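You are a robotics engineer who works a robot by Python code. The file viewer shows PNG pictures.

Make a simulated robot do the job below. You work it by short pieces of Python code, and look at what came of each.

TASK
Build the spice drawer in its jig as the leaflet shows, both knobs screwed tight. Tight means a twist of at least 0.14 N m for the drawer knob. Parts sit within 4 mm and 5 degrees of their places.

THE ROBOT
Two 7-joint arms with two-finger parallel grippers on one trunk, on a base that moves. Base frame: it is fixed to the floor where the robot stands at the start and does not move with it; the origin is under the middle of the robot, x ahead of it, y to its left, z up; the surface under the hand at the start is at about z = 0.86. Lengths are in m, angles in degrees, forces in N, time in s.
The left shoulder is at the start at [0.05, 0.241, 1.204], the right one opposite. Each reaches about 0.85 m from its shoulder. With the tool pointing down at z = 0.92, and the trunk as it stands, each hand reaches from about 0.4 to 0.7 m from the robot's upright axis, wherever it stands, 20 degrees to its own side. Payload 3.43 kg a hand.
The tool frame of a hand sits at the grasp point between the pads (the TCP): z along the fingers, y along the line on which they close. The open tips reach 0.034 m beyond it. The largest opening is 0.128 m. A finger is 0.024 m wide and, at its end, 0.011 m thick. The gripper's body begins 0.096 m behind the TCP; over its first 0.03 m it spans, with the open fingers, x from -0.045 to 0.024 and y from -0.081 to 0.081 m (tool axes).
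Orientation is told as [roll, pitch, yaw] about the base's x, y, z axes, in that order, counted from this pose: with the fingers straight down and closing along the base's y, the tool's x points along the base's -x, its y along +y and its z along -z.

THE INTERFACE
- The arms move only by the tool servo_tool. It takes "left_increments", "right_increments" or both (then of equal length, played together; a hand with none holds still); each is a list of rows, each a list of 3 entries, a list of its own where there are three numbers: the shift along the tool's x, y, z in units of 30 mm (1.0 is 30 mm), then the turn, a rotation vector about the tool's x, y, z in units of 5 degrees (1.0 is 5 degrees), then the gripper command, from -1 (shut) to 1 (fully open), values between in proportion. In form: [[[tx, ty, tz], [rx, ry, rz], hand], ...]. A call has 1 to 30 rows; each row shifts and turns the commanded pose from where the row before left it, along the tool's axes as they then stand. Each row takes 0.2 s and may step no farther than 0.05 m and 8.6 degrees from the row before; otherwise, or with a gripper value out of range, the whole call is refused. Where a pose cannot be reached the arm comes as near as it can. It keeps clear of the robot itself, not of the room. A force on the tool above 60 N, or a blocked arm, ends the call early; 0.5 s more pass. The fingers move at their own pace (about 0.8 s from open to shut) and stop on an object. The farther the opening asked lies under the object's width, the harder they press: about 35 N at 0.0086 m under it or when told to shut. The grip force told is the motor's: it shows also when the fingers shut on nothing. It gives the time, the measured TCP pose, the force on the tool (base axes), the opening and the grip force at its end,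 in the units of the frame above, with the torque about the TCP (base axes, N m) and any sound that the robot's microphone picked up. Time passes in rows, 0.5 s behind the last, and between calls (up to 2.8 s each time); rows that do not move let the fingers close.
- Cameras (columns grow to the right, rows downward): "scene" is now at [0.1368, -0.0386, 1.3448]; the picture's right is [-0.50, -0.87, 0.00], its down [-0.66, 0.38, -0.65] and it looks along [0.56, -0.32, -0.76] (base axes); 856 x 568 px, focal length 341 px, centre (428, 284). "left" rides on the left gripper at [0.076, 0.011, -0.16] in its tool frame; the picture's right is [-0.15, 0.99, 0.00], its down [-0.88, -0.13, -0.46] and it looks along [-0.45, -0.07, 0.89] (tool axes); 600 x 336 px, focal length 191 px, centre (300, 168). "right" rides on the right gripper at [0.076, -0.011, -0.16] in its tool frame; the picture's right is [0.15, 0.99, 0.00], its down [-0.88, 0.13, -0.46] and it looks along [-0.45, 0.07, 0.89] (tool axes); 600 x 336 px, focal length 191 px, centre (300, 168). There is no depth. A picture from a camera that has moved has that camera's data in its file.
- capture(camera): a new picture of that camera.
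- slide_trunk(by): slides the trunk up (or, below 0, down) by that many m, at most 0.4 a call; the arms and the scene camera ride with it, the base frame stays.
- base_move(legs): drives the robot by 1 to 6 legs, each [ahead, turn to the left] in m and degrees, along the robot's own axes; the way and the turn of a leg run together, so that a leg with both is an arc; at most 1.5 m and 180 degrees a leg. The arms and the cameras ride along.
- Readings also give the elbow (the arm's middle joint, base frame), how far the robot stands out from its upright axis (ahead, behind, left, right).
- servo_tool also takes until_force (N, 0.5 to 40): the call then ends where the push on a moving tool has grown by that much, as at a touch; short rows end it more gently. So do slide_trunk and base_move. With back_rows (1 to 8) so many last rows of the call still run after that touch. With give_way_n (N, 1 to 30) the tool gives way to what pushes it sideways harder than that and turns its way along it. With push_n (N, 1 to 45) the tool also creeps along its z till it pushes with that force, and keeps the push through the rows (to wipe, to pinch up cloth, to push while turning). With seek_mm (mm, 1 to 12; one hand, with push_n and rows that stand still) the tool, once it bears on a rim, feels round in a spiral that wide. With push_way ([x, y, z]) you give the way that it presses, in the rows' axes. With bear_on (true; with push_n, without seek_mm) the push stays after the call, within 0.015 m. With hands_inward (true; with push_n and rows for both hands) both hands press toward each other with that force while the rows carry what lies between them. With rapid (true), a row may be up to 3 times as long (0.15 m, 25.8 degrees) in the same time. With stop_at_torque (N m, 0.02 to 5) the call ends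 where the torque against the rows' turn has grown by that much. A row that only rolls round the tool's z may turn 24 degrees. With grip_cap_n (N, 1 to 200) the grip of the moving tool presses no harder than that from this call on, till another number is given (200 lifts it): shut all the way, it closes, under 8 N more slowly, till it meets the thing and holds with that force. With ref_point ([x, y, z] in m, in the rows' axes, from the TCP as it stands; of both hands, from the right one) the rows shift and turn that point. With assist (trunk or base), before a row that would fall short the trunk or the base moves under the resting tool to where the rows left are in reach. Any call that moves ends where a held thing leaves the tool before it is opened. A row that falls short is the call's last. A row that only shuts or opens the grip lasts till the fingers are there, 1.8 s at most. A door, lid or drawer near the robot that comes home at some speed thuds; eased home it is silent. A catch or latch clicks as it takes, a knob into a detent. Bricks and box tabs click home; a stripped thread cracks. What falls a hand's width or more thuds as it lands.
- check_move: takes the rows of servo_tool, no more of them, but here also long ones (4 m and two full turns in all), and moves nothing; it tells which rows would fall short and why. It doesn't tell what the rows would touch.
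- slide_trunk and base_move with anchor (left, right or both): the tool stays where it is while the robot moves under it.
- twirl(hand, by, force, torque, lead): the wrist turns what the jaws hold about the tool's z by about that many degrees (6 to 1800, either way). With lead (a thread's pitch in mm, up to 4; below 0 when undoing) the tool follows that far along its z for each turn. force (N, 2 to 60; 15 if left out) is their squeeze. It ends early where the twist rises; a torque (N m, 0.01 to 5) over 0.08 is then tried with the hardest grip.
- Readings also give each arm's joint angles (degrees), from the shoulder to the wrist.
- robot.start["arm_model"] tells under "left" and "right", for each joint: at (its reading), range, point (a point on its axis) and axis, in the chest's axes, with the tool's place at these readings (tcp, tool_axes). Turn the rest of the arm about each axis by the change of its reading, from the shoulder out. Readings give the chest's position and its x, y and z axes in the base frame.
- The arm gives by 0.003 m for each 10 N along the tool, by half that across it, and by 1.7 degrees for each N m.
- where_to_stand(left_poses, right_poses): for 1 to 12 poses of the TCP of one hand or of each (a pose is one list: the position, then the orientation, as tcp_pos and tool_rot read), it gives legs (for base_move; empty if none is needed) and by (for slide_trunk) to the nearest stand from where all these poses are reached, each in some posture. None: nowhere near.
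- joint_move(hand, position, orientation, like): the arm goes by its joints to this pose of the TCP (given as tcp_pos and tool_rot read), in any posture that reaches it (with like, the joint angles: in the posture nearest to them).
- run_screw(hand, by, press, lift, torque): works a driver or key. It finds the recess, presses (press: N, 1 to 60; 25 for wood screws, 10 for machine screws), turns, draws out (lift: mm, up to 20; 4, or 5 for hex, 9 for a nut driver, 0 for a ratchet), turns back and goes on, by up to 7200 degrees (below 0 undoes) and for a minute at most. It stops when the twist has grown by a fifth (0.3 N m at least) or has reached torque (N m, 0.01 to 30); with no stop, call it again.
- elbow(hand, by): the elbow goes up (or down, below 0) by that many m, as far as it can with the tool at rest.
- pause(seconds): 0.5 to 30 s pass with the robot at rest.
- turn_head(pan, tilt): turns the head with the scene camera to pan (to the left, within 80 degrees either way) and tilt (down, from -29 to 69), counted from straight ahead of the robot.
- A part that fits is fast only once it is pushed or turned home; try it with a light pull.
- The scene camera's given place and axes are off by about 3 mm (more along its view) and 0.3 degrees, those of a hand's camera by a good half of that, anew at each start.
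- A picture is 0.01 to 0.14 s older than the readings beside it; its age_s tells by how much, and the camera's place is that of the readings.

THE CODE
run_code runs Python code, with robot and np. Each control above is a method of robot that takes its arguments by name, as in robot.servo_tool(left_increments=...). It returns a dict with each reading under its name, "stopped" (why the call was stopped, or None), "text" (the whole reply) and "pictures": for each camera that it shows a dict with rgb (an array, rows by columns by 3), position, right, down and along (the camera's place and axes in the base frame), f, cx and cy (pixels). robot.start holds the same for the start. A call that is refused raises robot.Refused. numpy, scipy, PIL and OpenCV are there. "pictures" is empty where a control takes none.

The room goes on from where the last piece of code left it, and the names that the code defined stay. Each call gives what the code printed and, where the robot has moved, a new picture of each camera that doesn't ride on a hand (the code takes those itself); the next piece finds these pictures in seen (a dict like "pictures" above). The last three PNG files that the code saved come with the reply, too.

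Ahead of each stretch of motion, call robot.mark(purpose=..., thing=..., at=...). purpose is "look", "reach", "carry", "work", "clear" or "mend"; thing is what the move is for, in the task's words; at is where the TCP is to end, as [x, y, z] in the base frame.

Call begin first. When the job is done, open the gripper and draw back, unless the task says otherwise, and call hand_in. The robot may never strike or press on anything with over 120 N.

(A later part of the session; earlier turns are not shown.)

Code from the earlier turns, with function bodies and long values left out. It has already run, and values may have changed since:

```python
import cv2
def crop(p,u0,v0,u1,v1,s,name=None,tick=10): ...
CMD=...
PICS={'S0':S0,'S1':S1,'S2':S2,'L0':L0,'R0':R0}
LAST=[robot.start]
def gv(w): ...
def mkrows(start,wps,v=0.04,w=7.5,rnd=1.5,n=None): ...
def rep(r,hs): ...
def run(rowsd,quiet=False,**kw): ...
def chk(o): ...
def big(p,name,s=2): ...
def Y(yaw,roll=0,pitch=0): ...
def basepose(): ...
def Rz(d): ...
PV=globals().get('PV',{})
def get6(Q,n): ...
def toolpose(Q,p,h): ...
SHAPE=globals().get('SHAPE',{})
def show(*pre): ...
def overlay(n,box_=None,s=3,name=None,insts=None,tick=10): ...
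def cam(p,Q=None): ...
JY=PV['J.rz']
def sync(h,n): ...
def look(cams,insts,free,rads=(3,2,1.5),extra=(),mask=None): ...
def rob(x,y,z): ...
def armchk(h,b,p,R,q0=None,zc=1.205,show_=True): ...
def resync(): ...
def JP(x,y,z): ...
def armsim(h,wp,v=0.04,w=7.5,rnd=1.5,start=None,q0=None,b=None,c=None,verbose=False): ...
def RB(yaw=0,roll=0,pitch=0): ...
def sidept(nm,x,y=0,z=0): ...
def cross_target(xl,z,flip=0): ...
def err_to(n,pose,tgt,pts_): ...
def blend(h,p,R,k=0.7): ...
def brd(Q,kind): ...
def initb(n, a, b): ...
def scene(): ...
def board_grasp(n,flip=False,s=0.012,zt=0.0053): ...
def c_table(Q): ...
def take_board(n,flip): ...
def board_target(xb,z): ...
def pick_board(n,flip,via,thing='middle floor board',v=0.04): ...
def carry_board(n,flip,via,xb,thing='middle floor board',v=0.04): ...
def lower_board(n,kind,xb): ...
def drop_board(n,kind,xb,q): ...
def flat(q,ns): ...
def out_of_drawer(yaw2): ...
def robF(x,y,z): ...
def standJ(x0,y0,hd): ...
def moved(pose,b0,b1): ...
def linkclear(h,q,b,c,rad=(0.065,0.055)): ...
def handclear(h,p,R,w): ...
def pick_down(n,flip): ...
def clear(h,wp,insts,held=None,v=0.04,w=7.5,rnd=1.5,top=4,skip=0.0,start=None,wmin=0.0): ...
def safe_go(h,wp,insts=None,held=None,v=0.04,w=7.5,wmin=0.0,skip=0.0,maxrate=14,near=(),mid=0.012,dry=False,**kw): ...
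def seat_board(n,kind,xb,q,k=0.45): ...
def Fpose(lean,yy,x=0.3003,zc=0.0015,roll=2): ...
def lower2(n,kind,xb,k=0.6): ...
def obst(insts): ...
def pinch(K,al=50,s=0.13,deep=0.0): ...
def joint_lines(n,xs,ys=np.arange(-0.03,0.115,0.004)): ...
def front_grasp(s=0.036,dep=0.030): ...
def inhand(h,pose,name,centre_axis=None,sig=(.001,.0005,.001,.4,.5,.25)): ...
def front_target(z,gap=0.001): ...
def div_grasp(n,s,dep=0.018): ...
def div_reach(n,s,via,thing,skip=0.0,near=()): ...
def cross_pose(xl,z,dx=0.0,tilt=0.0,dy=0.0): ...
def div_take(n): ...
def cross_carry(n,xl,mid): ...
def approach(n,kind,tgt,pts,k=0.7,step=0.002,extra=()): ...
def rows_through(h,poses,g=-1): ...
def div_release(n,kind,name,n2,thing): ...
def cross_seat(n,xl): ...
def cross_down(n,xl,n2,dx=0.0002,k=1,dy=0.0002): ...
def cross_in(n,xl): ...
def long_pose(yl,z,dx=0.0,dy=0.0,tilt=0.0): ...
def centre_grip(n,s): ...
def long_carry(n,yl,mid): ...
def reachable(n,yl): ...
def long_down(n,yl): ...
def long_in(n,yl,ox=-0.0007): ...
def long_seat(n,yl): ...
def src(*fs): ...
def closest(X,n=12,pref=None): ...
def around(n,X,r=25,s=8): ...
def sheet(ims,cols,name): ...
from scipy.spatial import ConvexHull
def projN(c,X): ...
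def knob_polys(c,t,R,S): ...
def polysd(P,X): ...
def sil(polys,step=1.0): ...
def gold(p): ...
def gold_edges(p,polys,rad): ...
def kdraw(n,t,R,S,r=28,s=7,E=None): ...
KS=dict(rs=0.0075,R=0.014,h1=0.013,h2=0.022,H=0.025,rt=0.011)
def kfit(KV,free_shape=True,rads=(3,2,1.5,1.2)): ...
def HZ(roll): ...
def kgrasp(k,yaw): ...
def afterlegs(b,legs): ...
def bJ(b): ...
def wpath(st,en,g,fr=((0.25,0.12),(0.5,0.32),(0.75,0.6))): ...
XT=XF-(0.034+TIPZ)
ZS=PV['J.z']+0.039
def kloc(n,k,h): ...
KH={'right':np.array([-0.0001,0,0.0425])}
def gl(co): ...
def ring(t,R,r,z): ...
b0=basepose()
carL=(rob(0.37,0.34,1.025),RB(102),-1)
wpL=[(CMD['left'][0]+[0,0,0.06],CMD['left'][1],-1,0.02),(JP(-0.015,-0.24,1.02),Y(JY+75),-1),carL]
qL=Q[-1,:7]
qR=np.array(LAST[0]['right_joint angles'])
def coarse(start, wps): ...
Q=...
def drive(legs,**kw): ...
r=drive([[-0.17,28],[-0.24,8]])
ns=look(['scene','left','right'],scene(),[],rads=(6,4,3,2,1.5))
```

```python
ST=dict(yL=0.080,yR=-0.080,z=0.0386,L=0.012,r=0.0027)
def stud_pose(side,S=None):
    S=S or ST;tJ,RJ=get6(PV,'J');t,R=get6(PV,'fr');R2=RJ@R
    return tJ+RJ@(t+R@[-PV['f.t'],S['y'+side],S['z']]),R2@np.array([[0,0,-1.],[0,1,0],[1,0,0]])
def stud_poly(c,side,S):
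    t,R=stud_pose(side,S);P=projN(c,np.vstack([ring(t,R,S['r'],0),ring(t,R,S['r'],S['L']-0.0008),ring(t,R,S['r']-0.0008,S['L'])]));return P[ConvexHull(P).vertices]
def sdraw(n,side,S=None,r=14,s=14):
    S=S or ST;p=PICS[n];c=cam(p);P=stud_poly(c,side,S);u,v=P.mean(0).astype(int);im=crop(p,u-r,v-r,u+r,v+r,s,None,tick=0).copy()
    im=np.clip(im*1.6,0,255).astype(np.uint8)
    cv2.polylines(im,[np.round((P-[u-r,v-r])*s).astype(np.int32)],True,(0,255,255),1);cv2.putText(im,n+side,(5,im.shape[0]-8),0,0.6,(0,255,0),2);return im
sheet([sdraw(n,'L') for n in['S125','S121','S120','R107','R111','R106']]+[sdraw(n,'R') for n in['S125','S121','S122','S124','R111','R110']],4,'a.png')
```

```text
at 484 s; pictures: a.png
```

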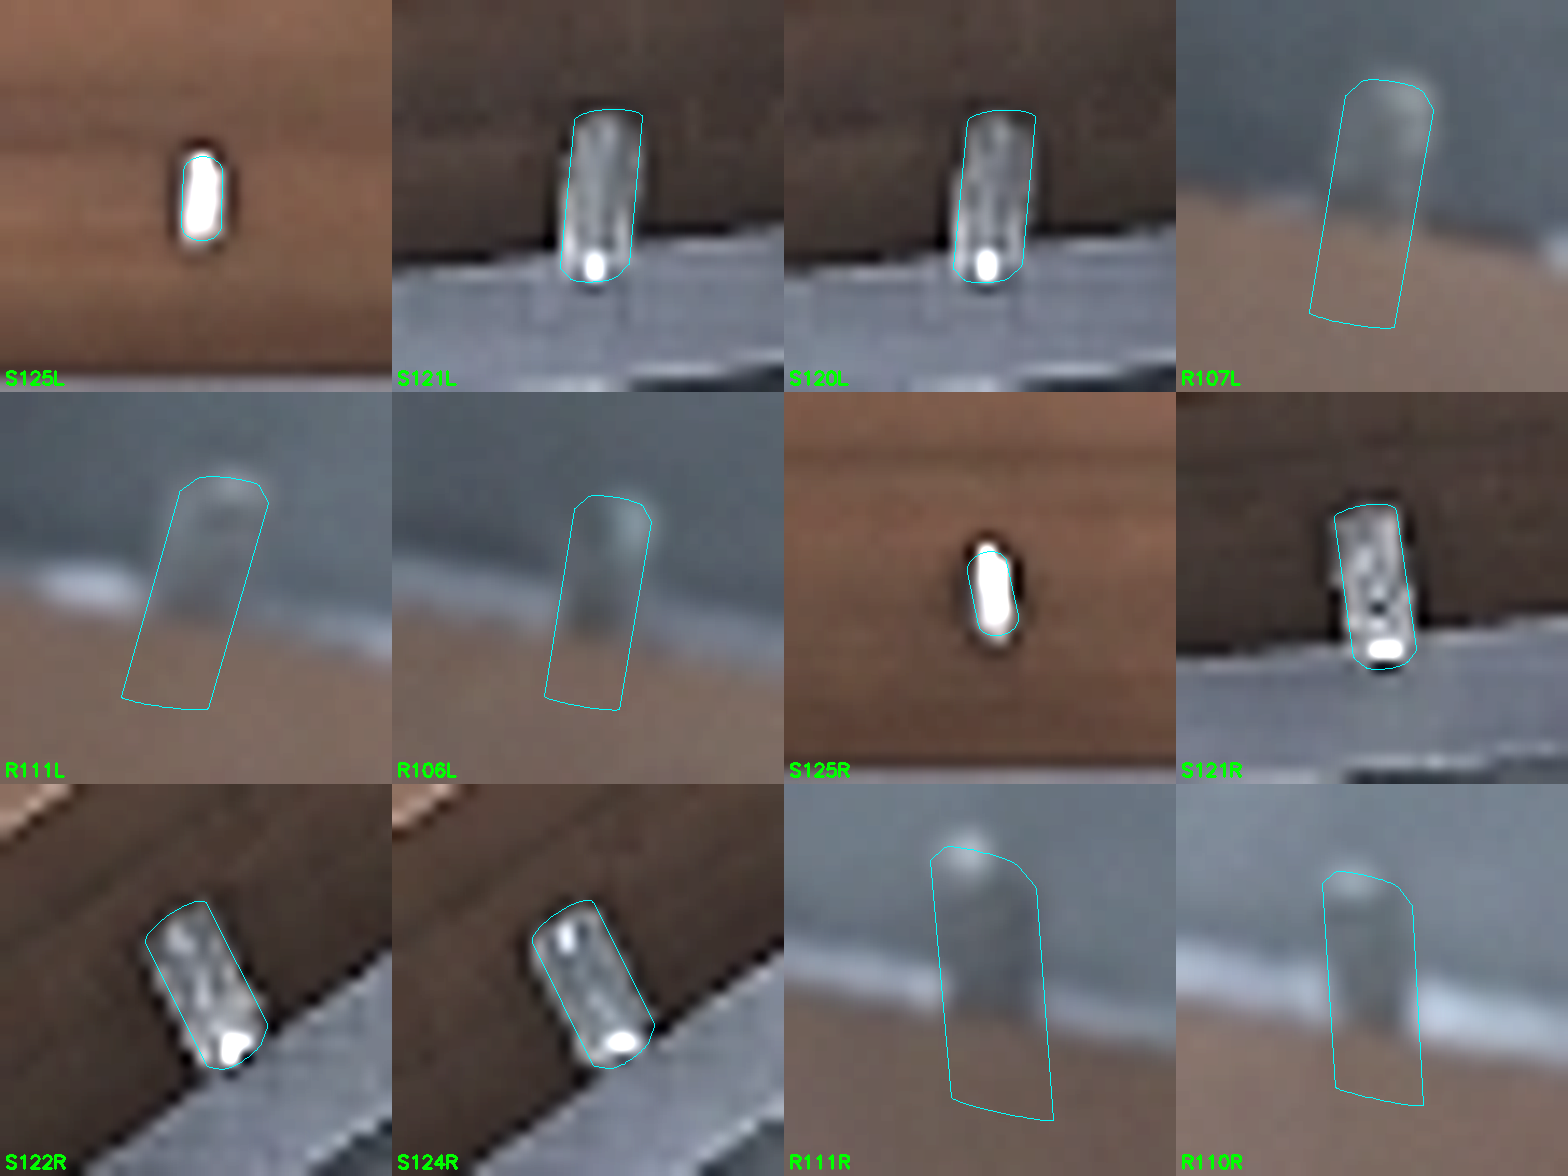

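```python
def kpose(h,side,gap,roll):
    # gap: from the front's face to the knob's foot
    t,R=stud_pose(side);Rt=HZ(roll);return t+R[:,2]*gap-Rt@KH[h],Rt
SHAPE['none']=lambda Q:[]
pre=kpose('right','R',0.052,-100);far=kpose('right','R',0.085,-100)
robot.mark(purpose='carry',thing='knob',at=kpose('right','R',0.012,-100)[0].tolist())
wp=wpath(CMD['right'],far,-1)+[(pre[0],pre[1],-1,0.014)]
try:
    r=safe_go('right',wp,v=0.036,wmin=0.028)
    ns=look(['right','scene'],scene(),[],rads=(5,3,2,1.5));sync('right',ns[0]);print(ns)
    overlay(ns[0],None,2,'a.png')
except RuntimeError as ex: print(ex)
```

```text
clear hand [(26, 'table:TB0', 1.0), (51, 'jig:J0', 1.0), (60, 'front:fr0', 1.0), (80, 'long:l40', 1.0)]
sim right rows 21 err 0.0 rate [ 3  6  3  6 10  3  4] margin [82 55 33 11 67 14  9] end [  62   32 -113  103  -38  -85 -161]
right t 488.8 p [ 0.2167 -0.4913  0.9096] rot [89.8, -10.1, -95.9] p-cmd [ 0.3  0.4 -1.8] drot [-0.08  0.21 -0.09] fk-cmd [-0.5 -0.6 -0.7] 
   F [-0.5, 0.4, -0.5] T [0.02, 0.04, -0.02] w 0.0283 35.0 q [61.5, 32.2, -113.1, 101.3, -38.6, -84.6, -160.8]
   NOTE None ["right joints allow a turn about the tool's z of: [360.0, -30.0]", 'stops so far: 2']
fit: R126:215/0.54 S126:1435/0.25
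sync right true-cmd [ 0.34  0.71 -0.15] [-0.05  0.12 -0.06]
['R126', 'S126']
at 489 s; pictures: scene, a.png
```

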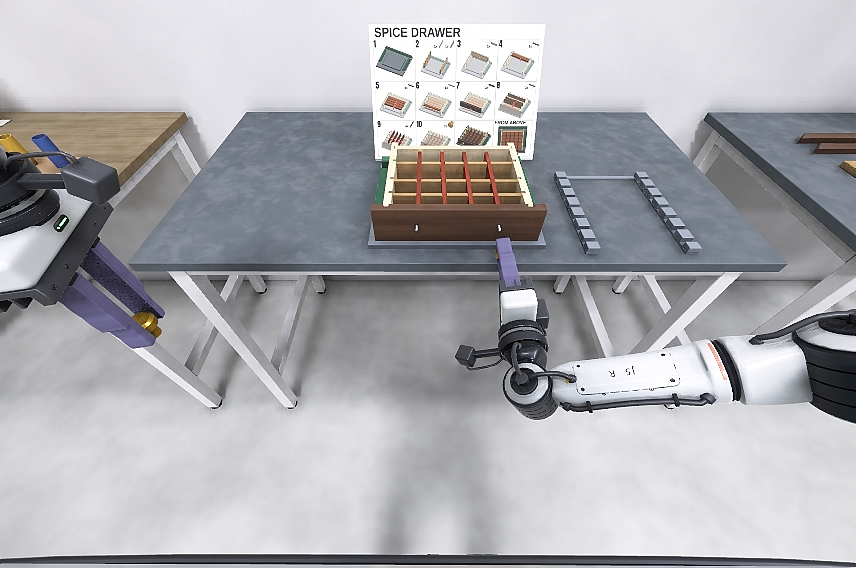

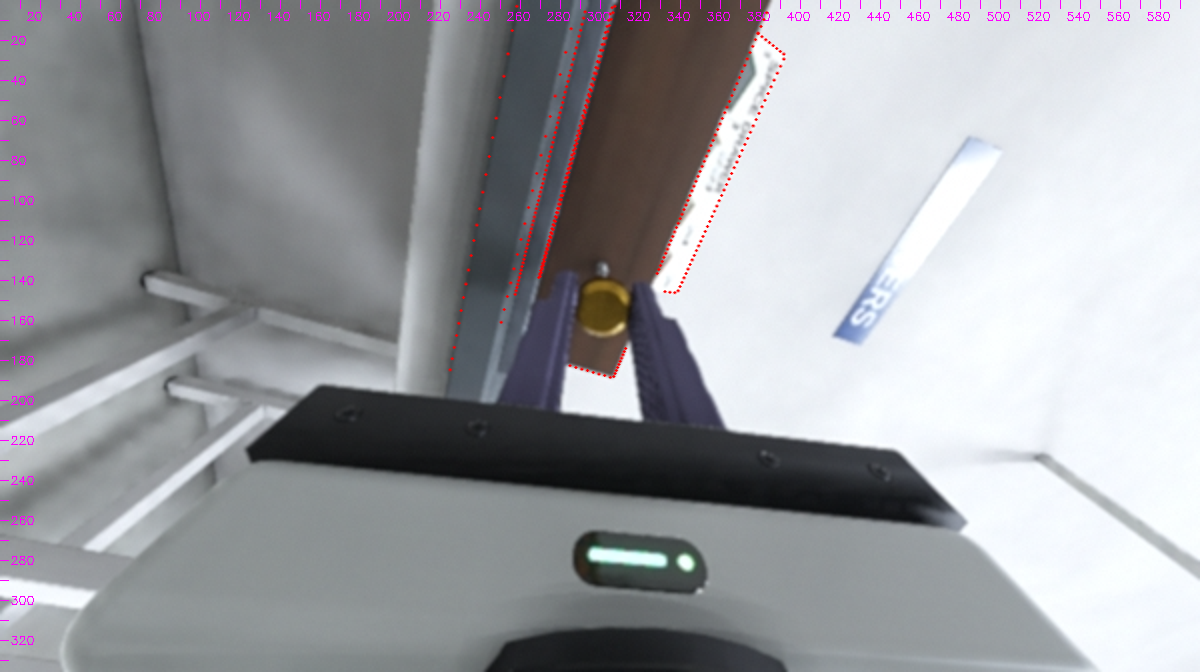

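```python
def heldknob(n,h):
    t,R=toolpose(PV,PICS[n],h);return t+R@KH[h],R@np.diag([1,-1,-1.])
def kerr(n,h,side):
    t,R=heldknob(n,h);ts,Rs=stud_pose(side);d=Rz(-JY)@(t-ts);a=Rz(-JY)@(R[:,2]-Rs[:,2])
    print('knob foot rel. stud root J mm',np.round(d*1e3,2),'axis err deg',np.round(np.degrees(a[1:]),2));return d
def both(n,h,side,r=28,s=14):
    t,R=heldknob(n,h);p=PICS[n];c=cam(p);u,v=projN(c,np.array([t]))[0].astype(int);im=crop(p,u-r,v-r,u+r,v+r,s,None,tick=0).copy()
    im=np.clip(im*1.4,0,255).astype(np.uint8)
    for P in knob_polys(c,t,R,KS)+[stud_poly(c,side,ST)]: cv2.polylines(im,[np.round((P-[u-r,v-r])*s).astype(np.int32)],True,(0,255,255),1)
    return im
kerr(ns[0],'right','R');sheet([both(ns[0],'right','R'),both(ns[1],'right','R')],2,'a.png')
```

```text
knob foot rel. stud root J mm [-51.73   0.65  -0.31] axis err deg [0.12 0.19]
at 489 s; pictures: a.png
```

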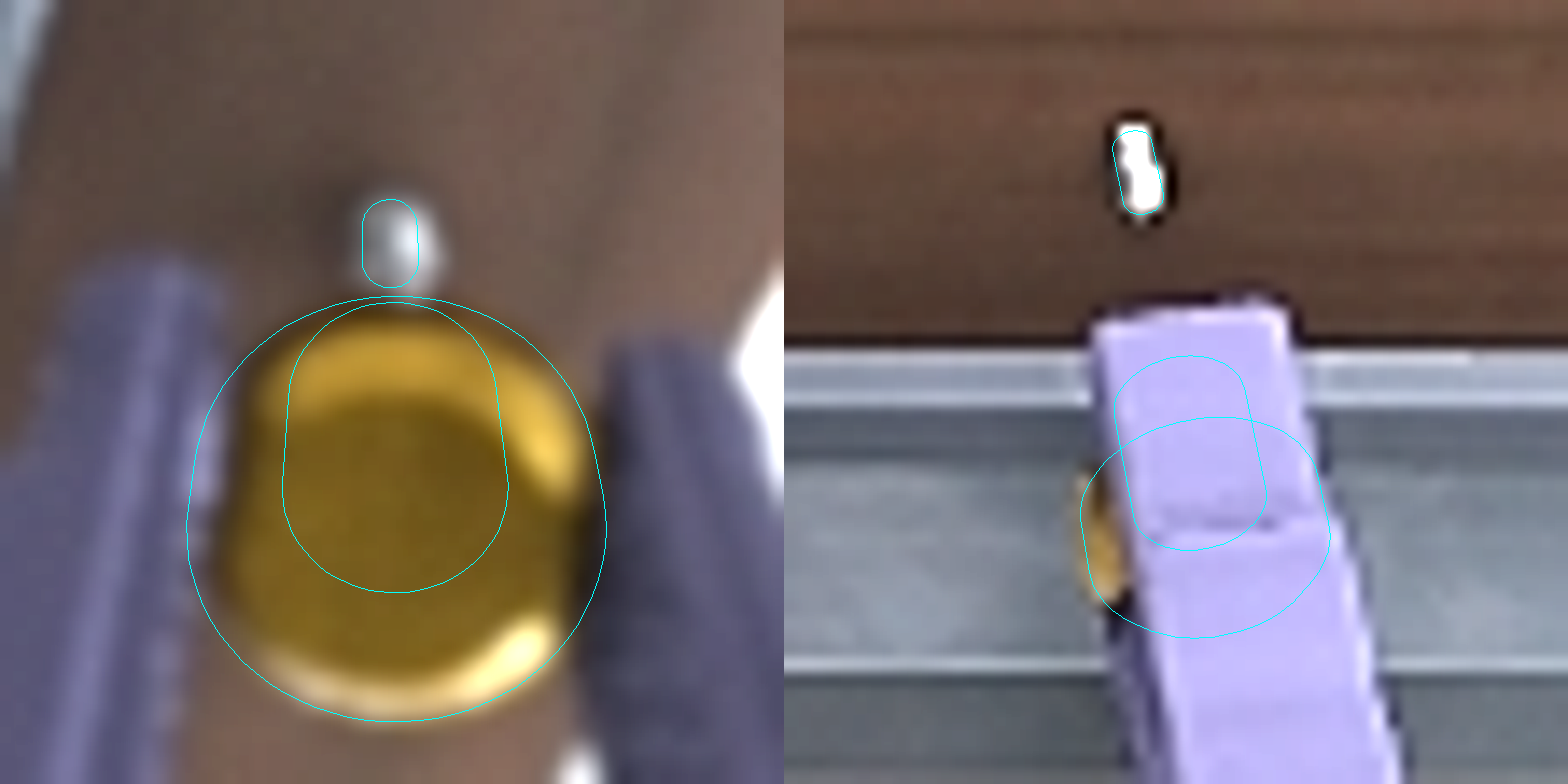

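```python
def kon(h,side,roll,dz=0.0,dy=0.0):
    T=lambda g:(kpose(h,side,g,roll)[0]+Rz(JY)@[0,dy,dz],HZ(roll))
    robot.mark(purpose='work',thing='knob',at=T(0.0)[0].tolist())
    rows=rows_through(h,[(T(0.022),6),(T(0.0155),2),(T(0.004),10)])
    r=run({h:rows},until_force=4)
    ns=look([h,'scene'],scene(),[],rads=(3,2,1.5));kerr(ns[0],h,side);sheet([both(ns[0],h,side),both(ns[1],h,side)],2,'a.png');return r,ns
r,ns=kon('right','R',-100,dz=0.0002);print(r['text'])
```

```text
right t 492.3 p [ 0.2572 -0.4948  0.9098] rot [89.8, -10.1, -95.9] p-cmd [-6.9  1.7 -1.9] drot [-0.08  0.21 -0.09] fk-cmd [-8.2  1.2 -0.4] 
   F [-1.4, -0.2, -0.6] T [-0.01, 0.01, 0.03] w 0.0283 34.9 q [62.9, 30.0, -111.1, 93.9, -36.6, -78.5, -159.1]
   NOTE stopped in row 15 (right hand): the force on the tool changed by as much as was asked; the commanded pose now lies on the row's line, as far along as the tool got ["right joints allow a turn about the tool's z of: [360.0, -30.0]", 'stops so far: 2', "stopped in row 15 (right hand): the force on the tool changed by as much as was asked; the commanded pose now lies on the row's line, as far along as the tool got"]
fit: R127:240/0.55 S127:1393/0.25
knob foot rel. stud root J mm [-11.52   1.    -0.11] axis err deg [0.11 0.2 ]
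time: 492.3
left_tcp_pos: [0.0741, 0.004, 1.0243]
left_tool_rot: [-0.2, 0.4, 96.1]
left_force: [-0.2, -0.2, -1.3]
left_ft_torque: [-0.01, 0.01, -0.02]
left_grip_width: 0.0284
left_gripper_force: 34.8
left_joint angles: [81.8, 74.8, -69.9, 119.9, 94.2, -101.2, 147.2]
left_elbow: [-0.1274, 0.2197, 1.1975]
right_tcp_pos: [0.2572, -0.4948, 0.9098]
right_tool_rot: [89.8, -10.1, -95.9]
right_force: [-1.4, -0.2, -0.6]
right_ft_torque: [-0.01, 0.01, 0.03]
right_grip_width: 0.0283
right_gripper_force: 34.9
right_joint angles: [62.9, 30.0, -111.1, 93.9, -36.6, -78.5, -159.1]
right_elbow: [-0.0779, -0.7051, 1.07]
right joints allow a turn about the tool's z of: [360.0, -30.0]
trunk travel left (down, up): [-0.376, 0.025]
robot x, y, heading: [-0.329, -0.2952, -6.0]
stands out: [0.639, 0.28, 0.601, 0.45]
chest position: [-0.3317, -0.2961, 1.2045]
chest axes: [[0.9946, -0.1035, 0.0], [0.1035, 0.9946, 0.0], [0.0, 0.0, 1.0]]
head pan, tilt: [0.1, 49.9]
stops so far: 2
stopped in row 15 (right hand): the force on the tool changed by as much as was asked; the commanded pose now lies on the row's line, as far along as the tool got
at 492 s; pictures: scene, a.png
```

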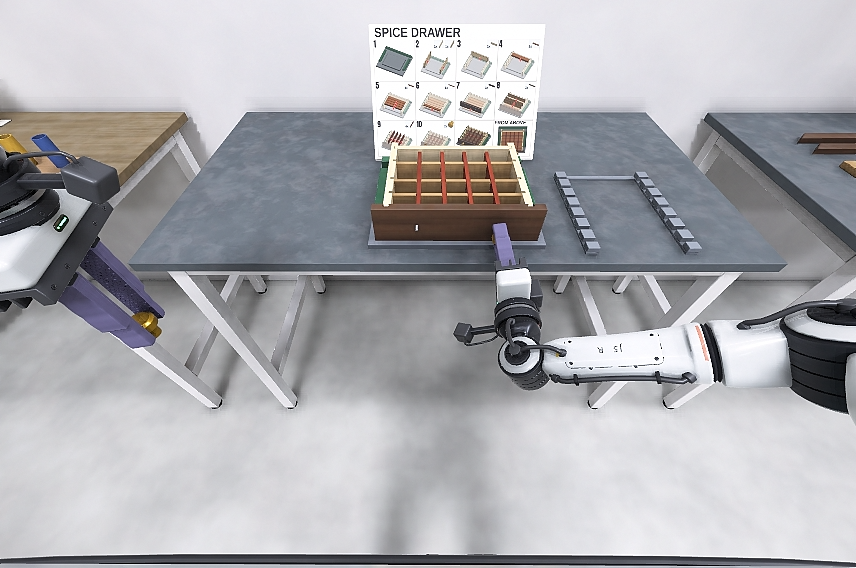

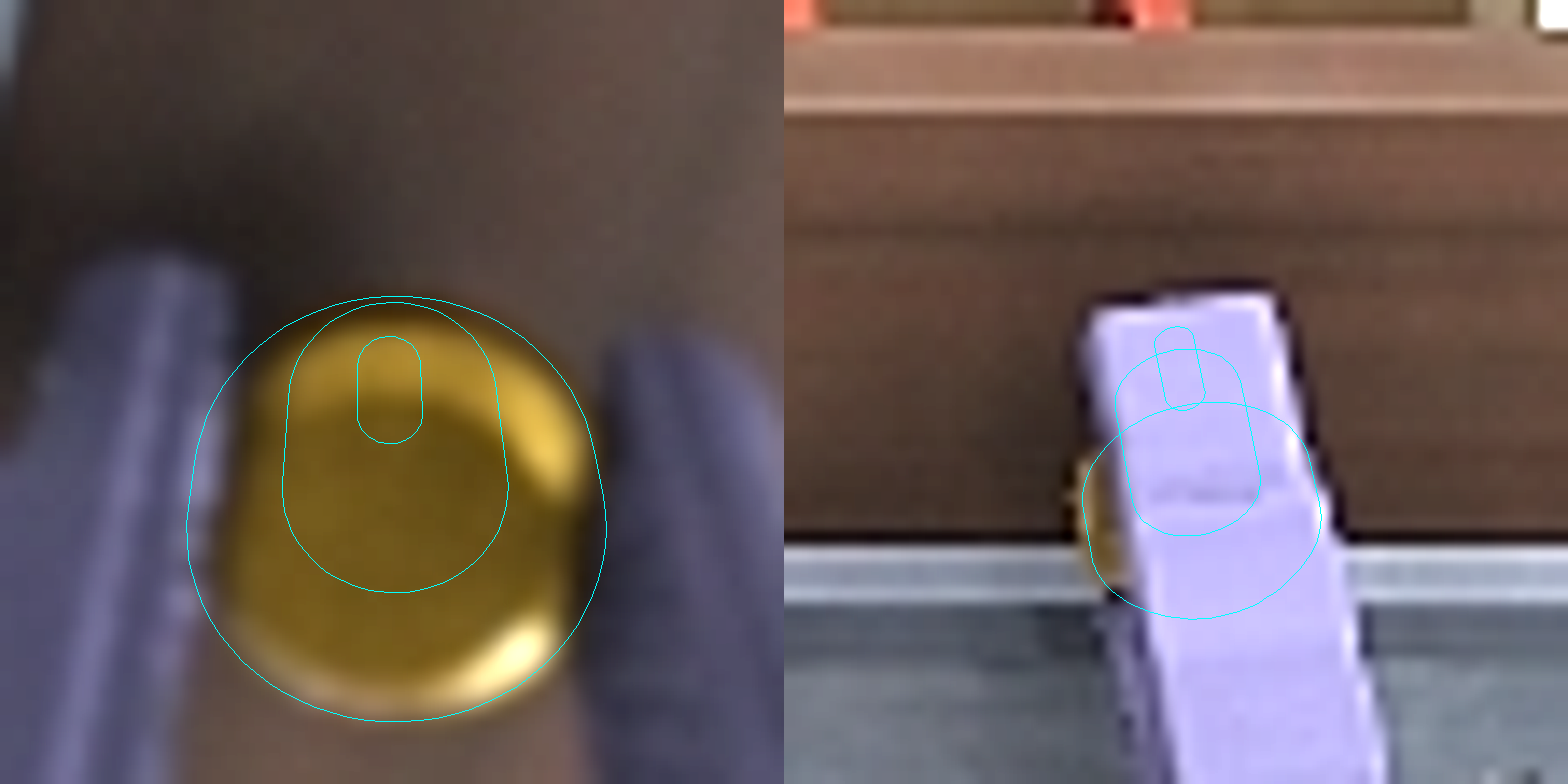

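```python
Z=[[0,0,0],[0,0,0],-1]
r=run({'right':[Z,Z]},push_n=8,seek_mm=3)
print([l for l in r['text'].split('\n') if not l.startswith(('left','chest','robot','stands','head','trunk'))])
ns=look(['right','scene'],scene(),[],rads=(3,2,1.5));kerr(ns[0],'right','R');sheet([both(ns[0],'right','R'),both(ns[1],'right','R')],2,'a.png')
```

```text
right t 498.0 p [ 0.2649 -0.4992  0.9115] rot [89.9, -9.9, -95.7] p-cmd [ 7.7 -4.4  1.7] drot [ 0.19 -0.12  0.22] fk-cmd [ 6.8 -4.7  1. ] 
   F [-2.9, 0.2, -1.7] T [0.02, 0.05, 0.0] w 0.0283 34.9 q [63.1, 30.2, -110.7, 92.4, -36.8, -76.5, -158.4]
   NOTE stopped in row 2 (right hand): it sank and bears again, or is held from two sides; the commanded pose is now the measured one ["right joints allow a turn about the tool's z of: [360.0, -40.0]", 'the right tool went since the first touch: [0.0084, -0.0045, 0.0002]', 'stops so far: 2', 'stopped in row 2 (right hand): it sank and bears again, or is held from two sides; the commanded pose is now the measured one']
['time: 498.0', 'right_tcp_pos: [0.2649, -0.4992, 0.9115]', 'right_tool_rot: [89.9, -9.9, -95.7]', 'right_force: [-2.9, 0.2, -1.7]', 'right_mean force: [-6.73, 0.79, -1.03]', 'right_ft_torque: [0.02, 0.05, 0.0]', 'right_grip_width: 0.0283', 'right_gripper_force: 34.9', 'right_joint angles: [63.1, 30.2, -110.7, 92.4, -36.8, -76.5, -158.4]', 'right_elbow: [-0.078, -0.7032, 1.0755]', "right joints allow a turn about the tool's z of: [360.0, -40.0]", 'the right tool went since the first touch: [0.0084, -0.0045, 0.0002]', 'stops so far: 2', 'stopped in row 2 (right hand): it sank and bears again, or is held from two sides; the commanded pose is now the measured one']
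fit: R128:232/0.53 S128:1379/0.28
knob foot rel. stud root J mm [-2.85 -2.39  0.24] axis err deg [-0.14  0.16]
at 498 s; pictures: scene, a.png
```

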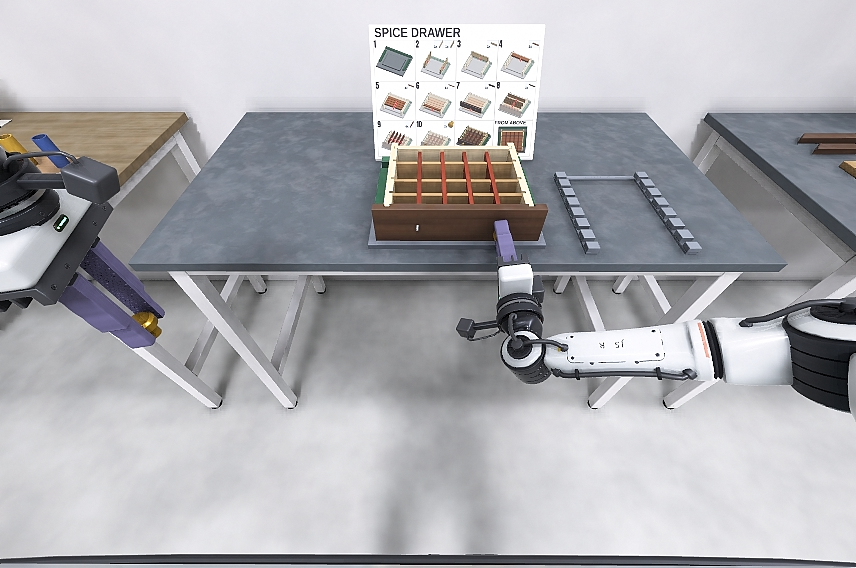

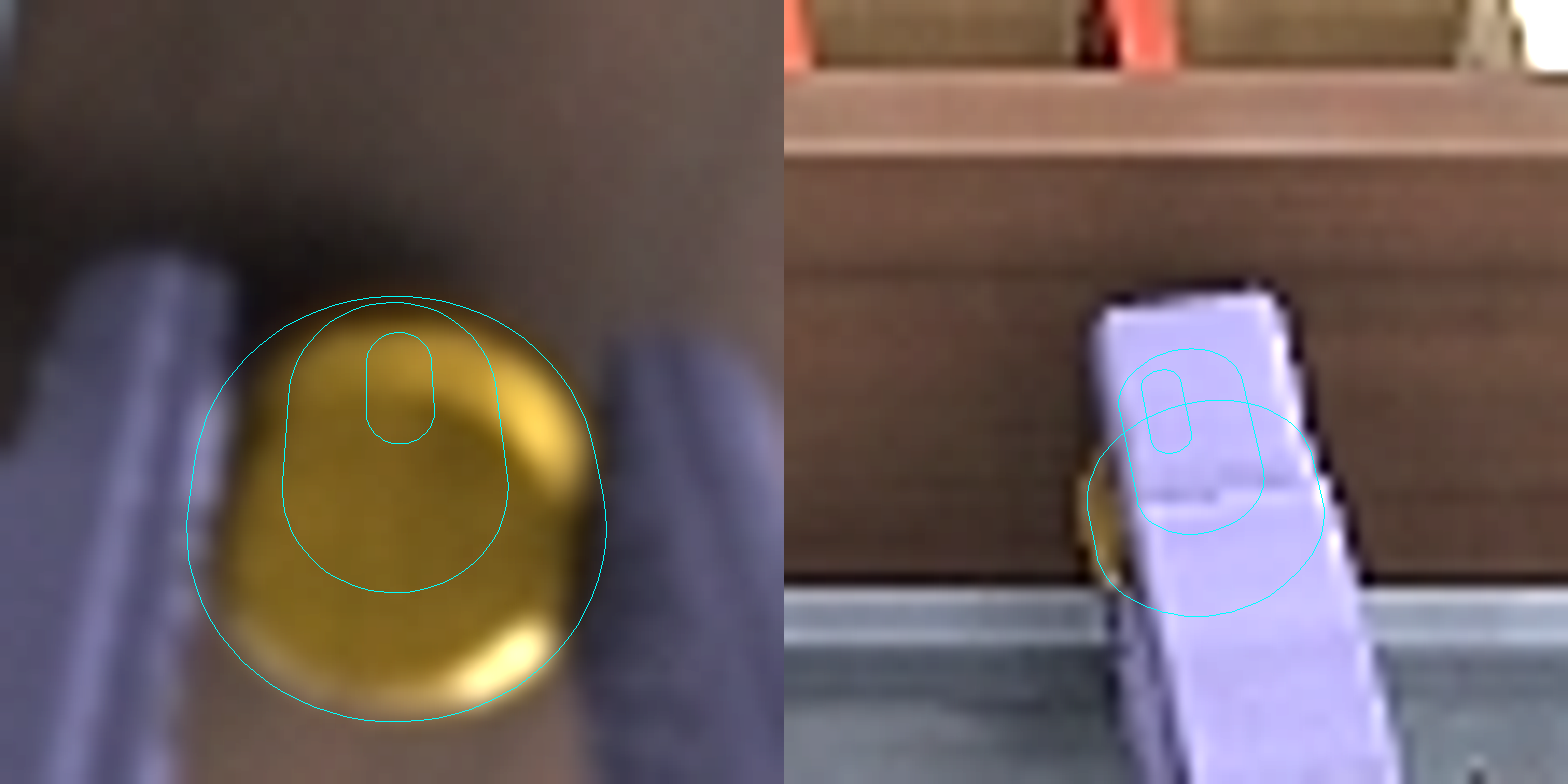

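```python
sheet([sdraw(n,'L') for n in['S125','S126','S127','S128']],4,'a.png')
overlay('R128',(200,0,420,220),5,'b.png');overlay('S128',(355,135,565,275),6,'c.png')
```

```text
at 498 s; pictures: a.png, b.png, c.png
```

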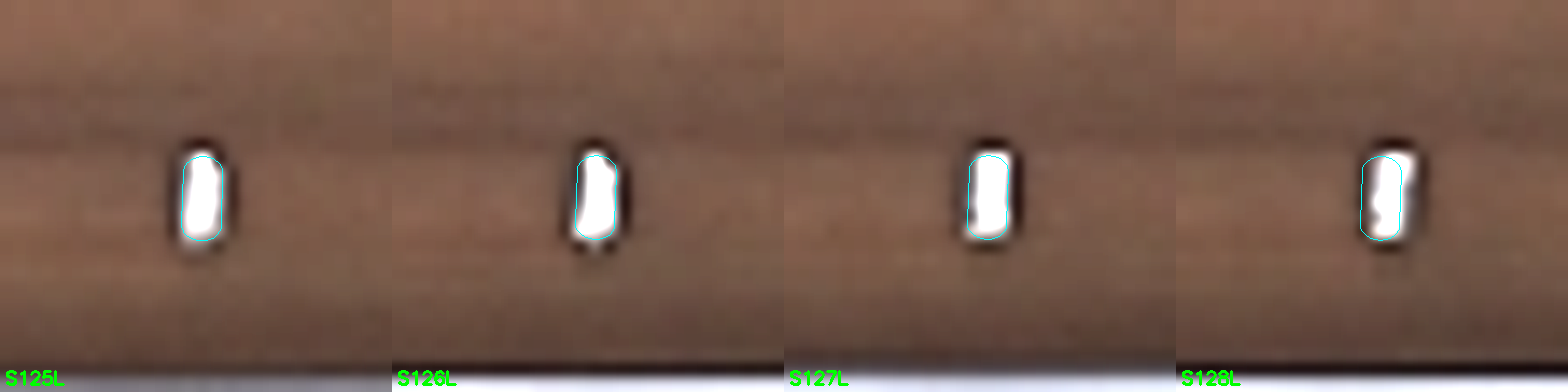

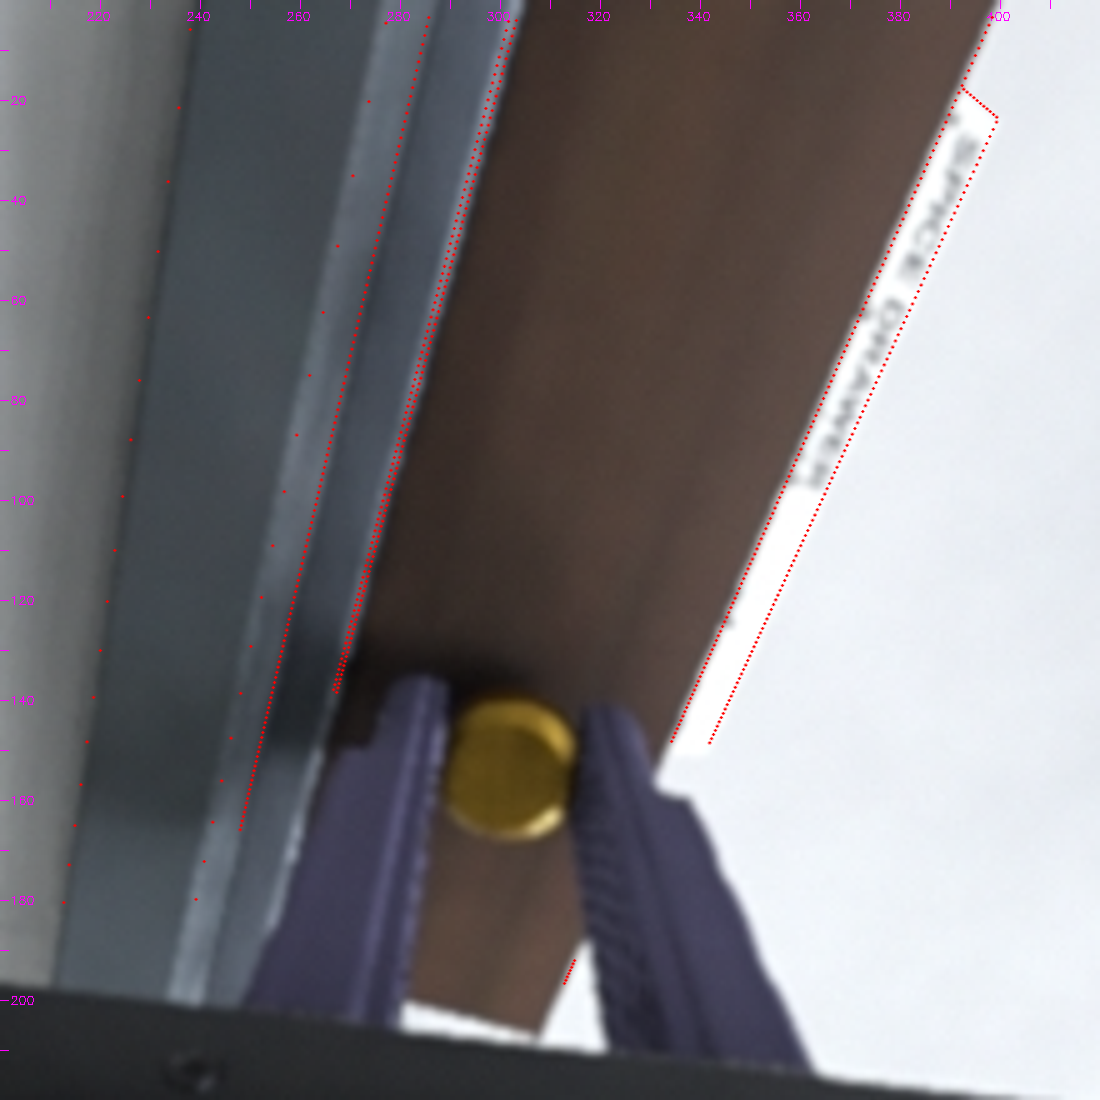

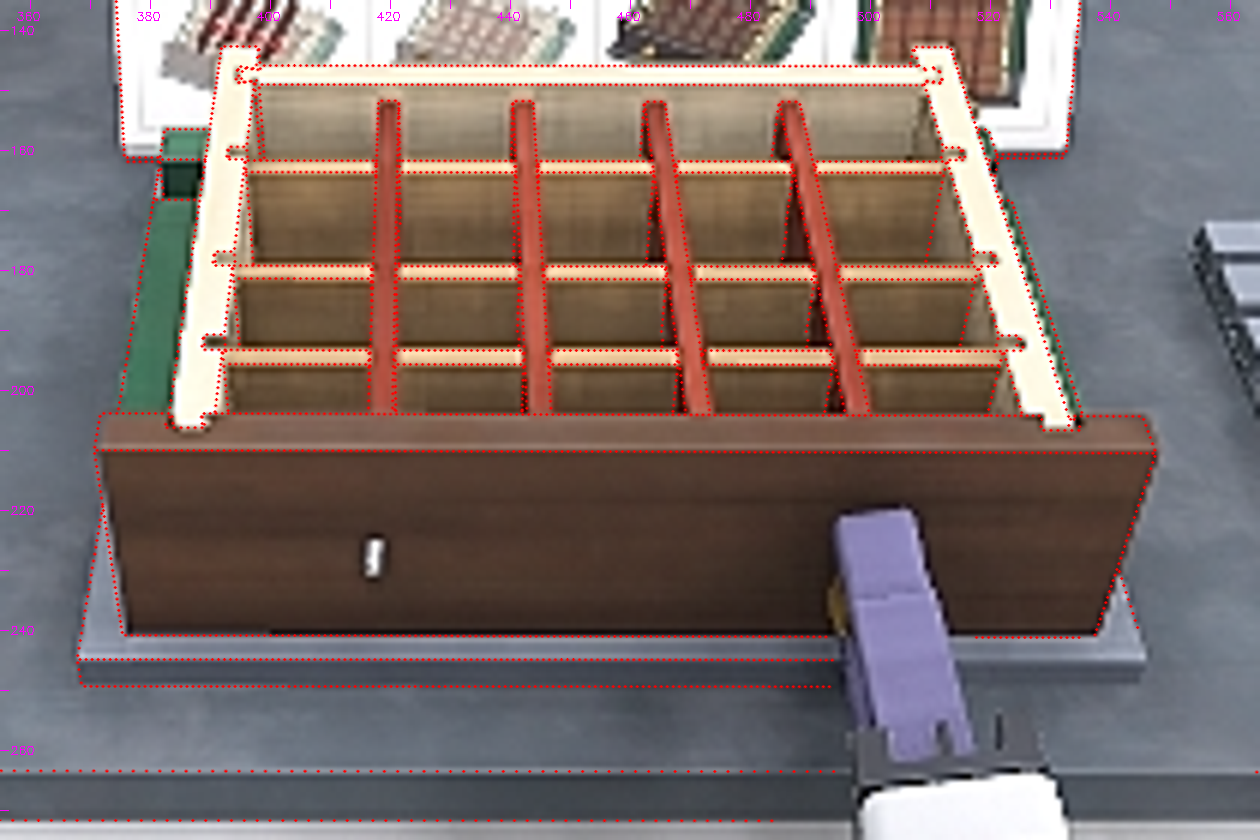

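```python
def brief(r,h): print([l for l in r['text'].split('\n') if not l.startswith(('left' if h=='right' else 'right','chest','robot','stands','head','trunk'))])
p0=CMD['right'][0].copy()
r=run({'right':[[[0,0,0],[0,0,4],-1]]*16},push_n=5,stop_at_torque=0.12);brief(r,'right')
print('moved J',np.round(Rz(-JY)@(CMD['right'][0]-p0)*1e3,2))
ns=look(['right','scene'],scene(),['fr'],rads=(3,2,1.5));show('fr.');kerr(ns[0],'right','R');sheet([both(ns[0],'right','R'),both(ns[1],'right','R')],2,'a.png')
```

```text
right t 501.7 p [ 0.2656 -0.4992  0.9109] rot [89.9, -50.0, -95.7] p-cmd [ 0.7  0.  -0.6] drot [-0.1  -0.02 -0.06] fk-cmd [ 0.  -1.1 -1.5] 
   F [-5.4, 1.7, 1.5] T [-0.02, -0.17, 0.03] w 0.0283 35.0 q [9.5, 10.9, -30.5, 92.1, -67.4, -30.6, 120.4]
   NOTE None ["right joints allow a turn about the tool's z of: [60.0, -360.0]", 'stops so far: 2']
['time: 501.7', 'right_tcp_pos: [0.2656, -0.4992, 0.9109]', 'right_tool_rot: [89.9, -50.0, -95.7]', 'right_force: [-5.4, 1.7, 1.5]', 'right_ft_torque: [-0.02, -0.17, 0.03]', 'right_grip_width: 0.0283', 'right_gripper_force: 35.0', 'right_joint angles: [9.5, 10.9, -30.5, 92.1, -67.4, -30.6, 120.4]', 'right_elbow: [-0.245, -0.5974, 0.9049]', "right joints allow a turn about the tool's z of: [60.0, -360.0]", 'stops so far: 2']
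moved J [ 0.7   0.07 -0.6 ]
fit: R129:306/0.20 S129:1366/0.26
fr. x=-250.2(0.3) y=-0.8(0.2) z=-0.2(0.2) rx=-0.02(0.10) ry=0.16(0.25) rz=0.03(0.13)
knob foot rel. stud root J mm [-3.02 -0.73 -0.03] axis err deg [-0.08 -0.06]
at 502 s; pictures: scene, a.png
```

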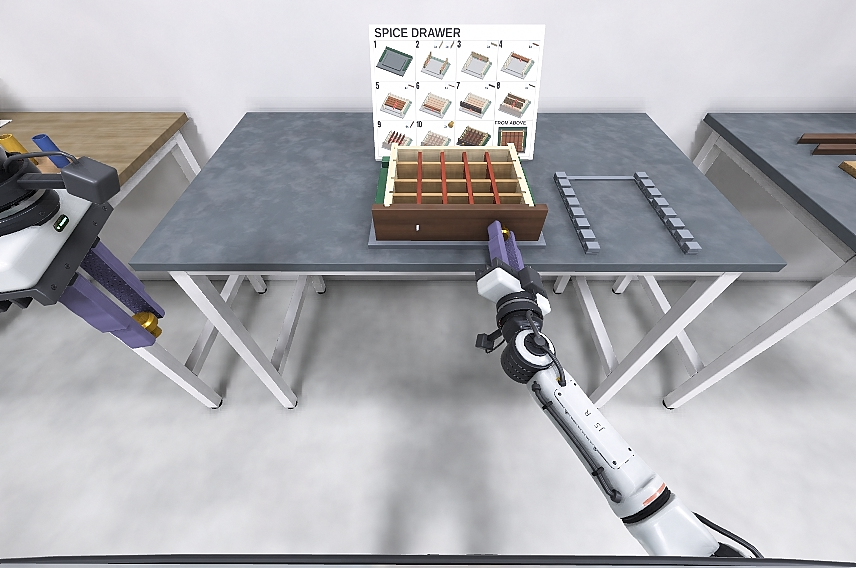

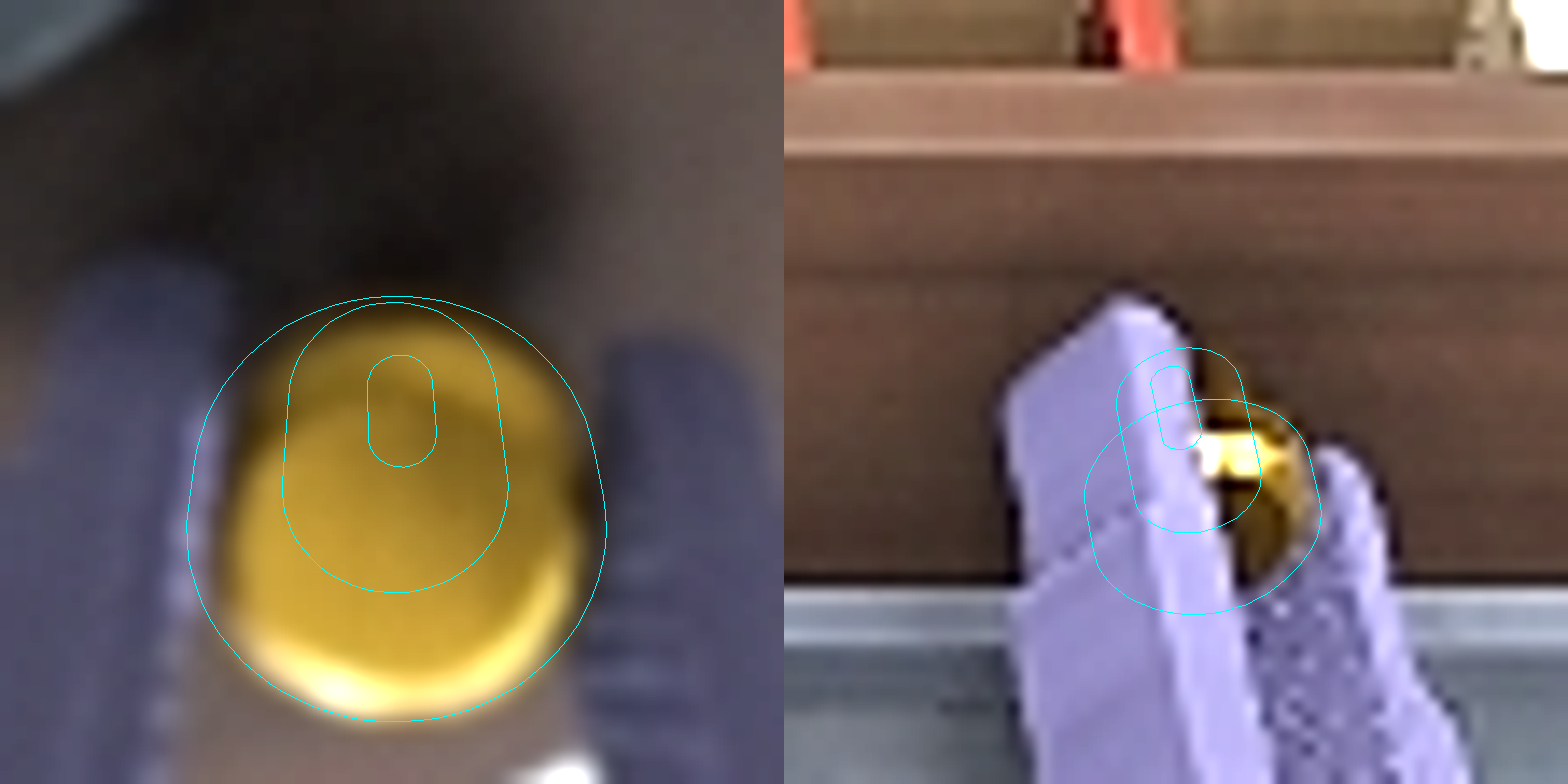

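```python
p0=CMD['right'][0].copy()
r=robot.twirl(hand='right',by=1800,torque=0.2,lead=1.0);LAST[0]=r;resync();brief(r,'right');CMD['right'][2]=gv(r['right_grip_width'])
print('moved J',np.round(Rz(-JY)@(CMD['right'][0]-p0)*1e3,2))
ns=look(['right','scene'],scene(),['fr'],rads=(3,2,1.5));show('fr.');kerr(ns[0],'right','R');sheet([both(ns[0],'right','R'),both(ns[1],'right','R')],2,'a.png')
```

```text
['time: 562.2', 'right_tcp_pos: [0.2688, -0.499, 0.9107]', 'right_tool_rot: [88.0, -65.8, -93.7]', 'right_force: [0.5, 0.0, 0.3]', 'right_mean force: [0.24, -0.18, -0.19]', 'right_ft_torque: [-0.01, 0.0, -0.02]', 'right_grip_width: 0.045', 'right_gripper_force: 0.0', 'right_joint angles: [12.8, 15.0, -36.0, 92.1, -63.8, -35.1, 106.6]', 'right_elbow: [-0.2304, -0.615, 0.9161]', 'stops so far: 2', 'fingers rolled: 716.0', 'strokes: 6', 'stopped: the twist at the wrist rose to the torque asked for']
moved J [3.11 0.39 0.33]
fit: R130:456/0.24 S130:1348/0.29
fr. x=-251.2(0.3) y=-0.2(0.2) z=-0.2(0.2) rx=0.06(0.11) ry=-0.23(0.25) rz=-0.08(0.13)
knob foot rel. stud root J mm [ 1.13 -0.23 -0.47] axis err deg [-0.44  1.03]
at 562 s; pictures: scene, a.png
```

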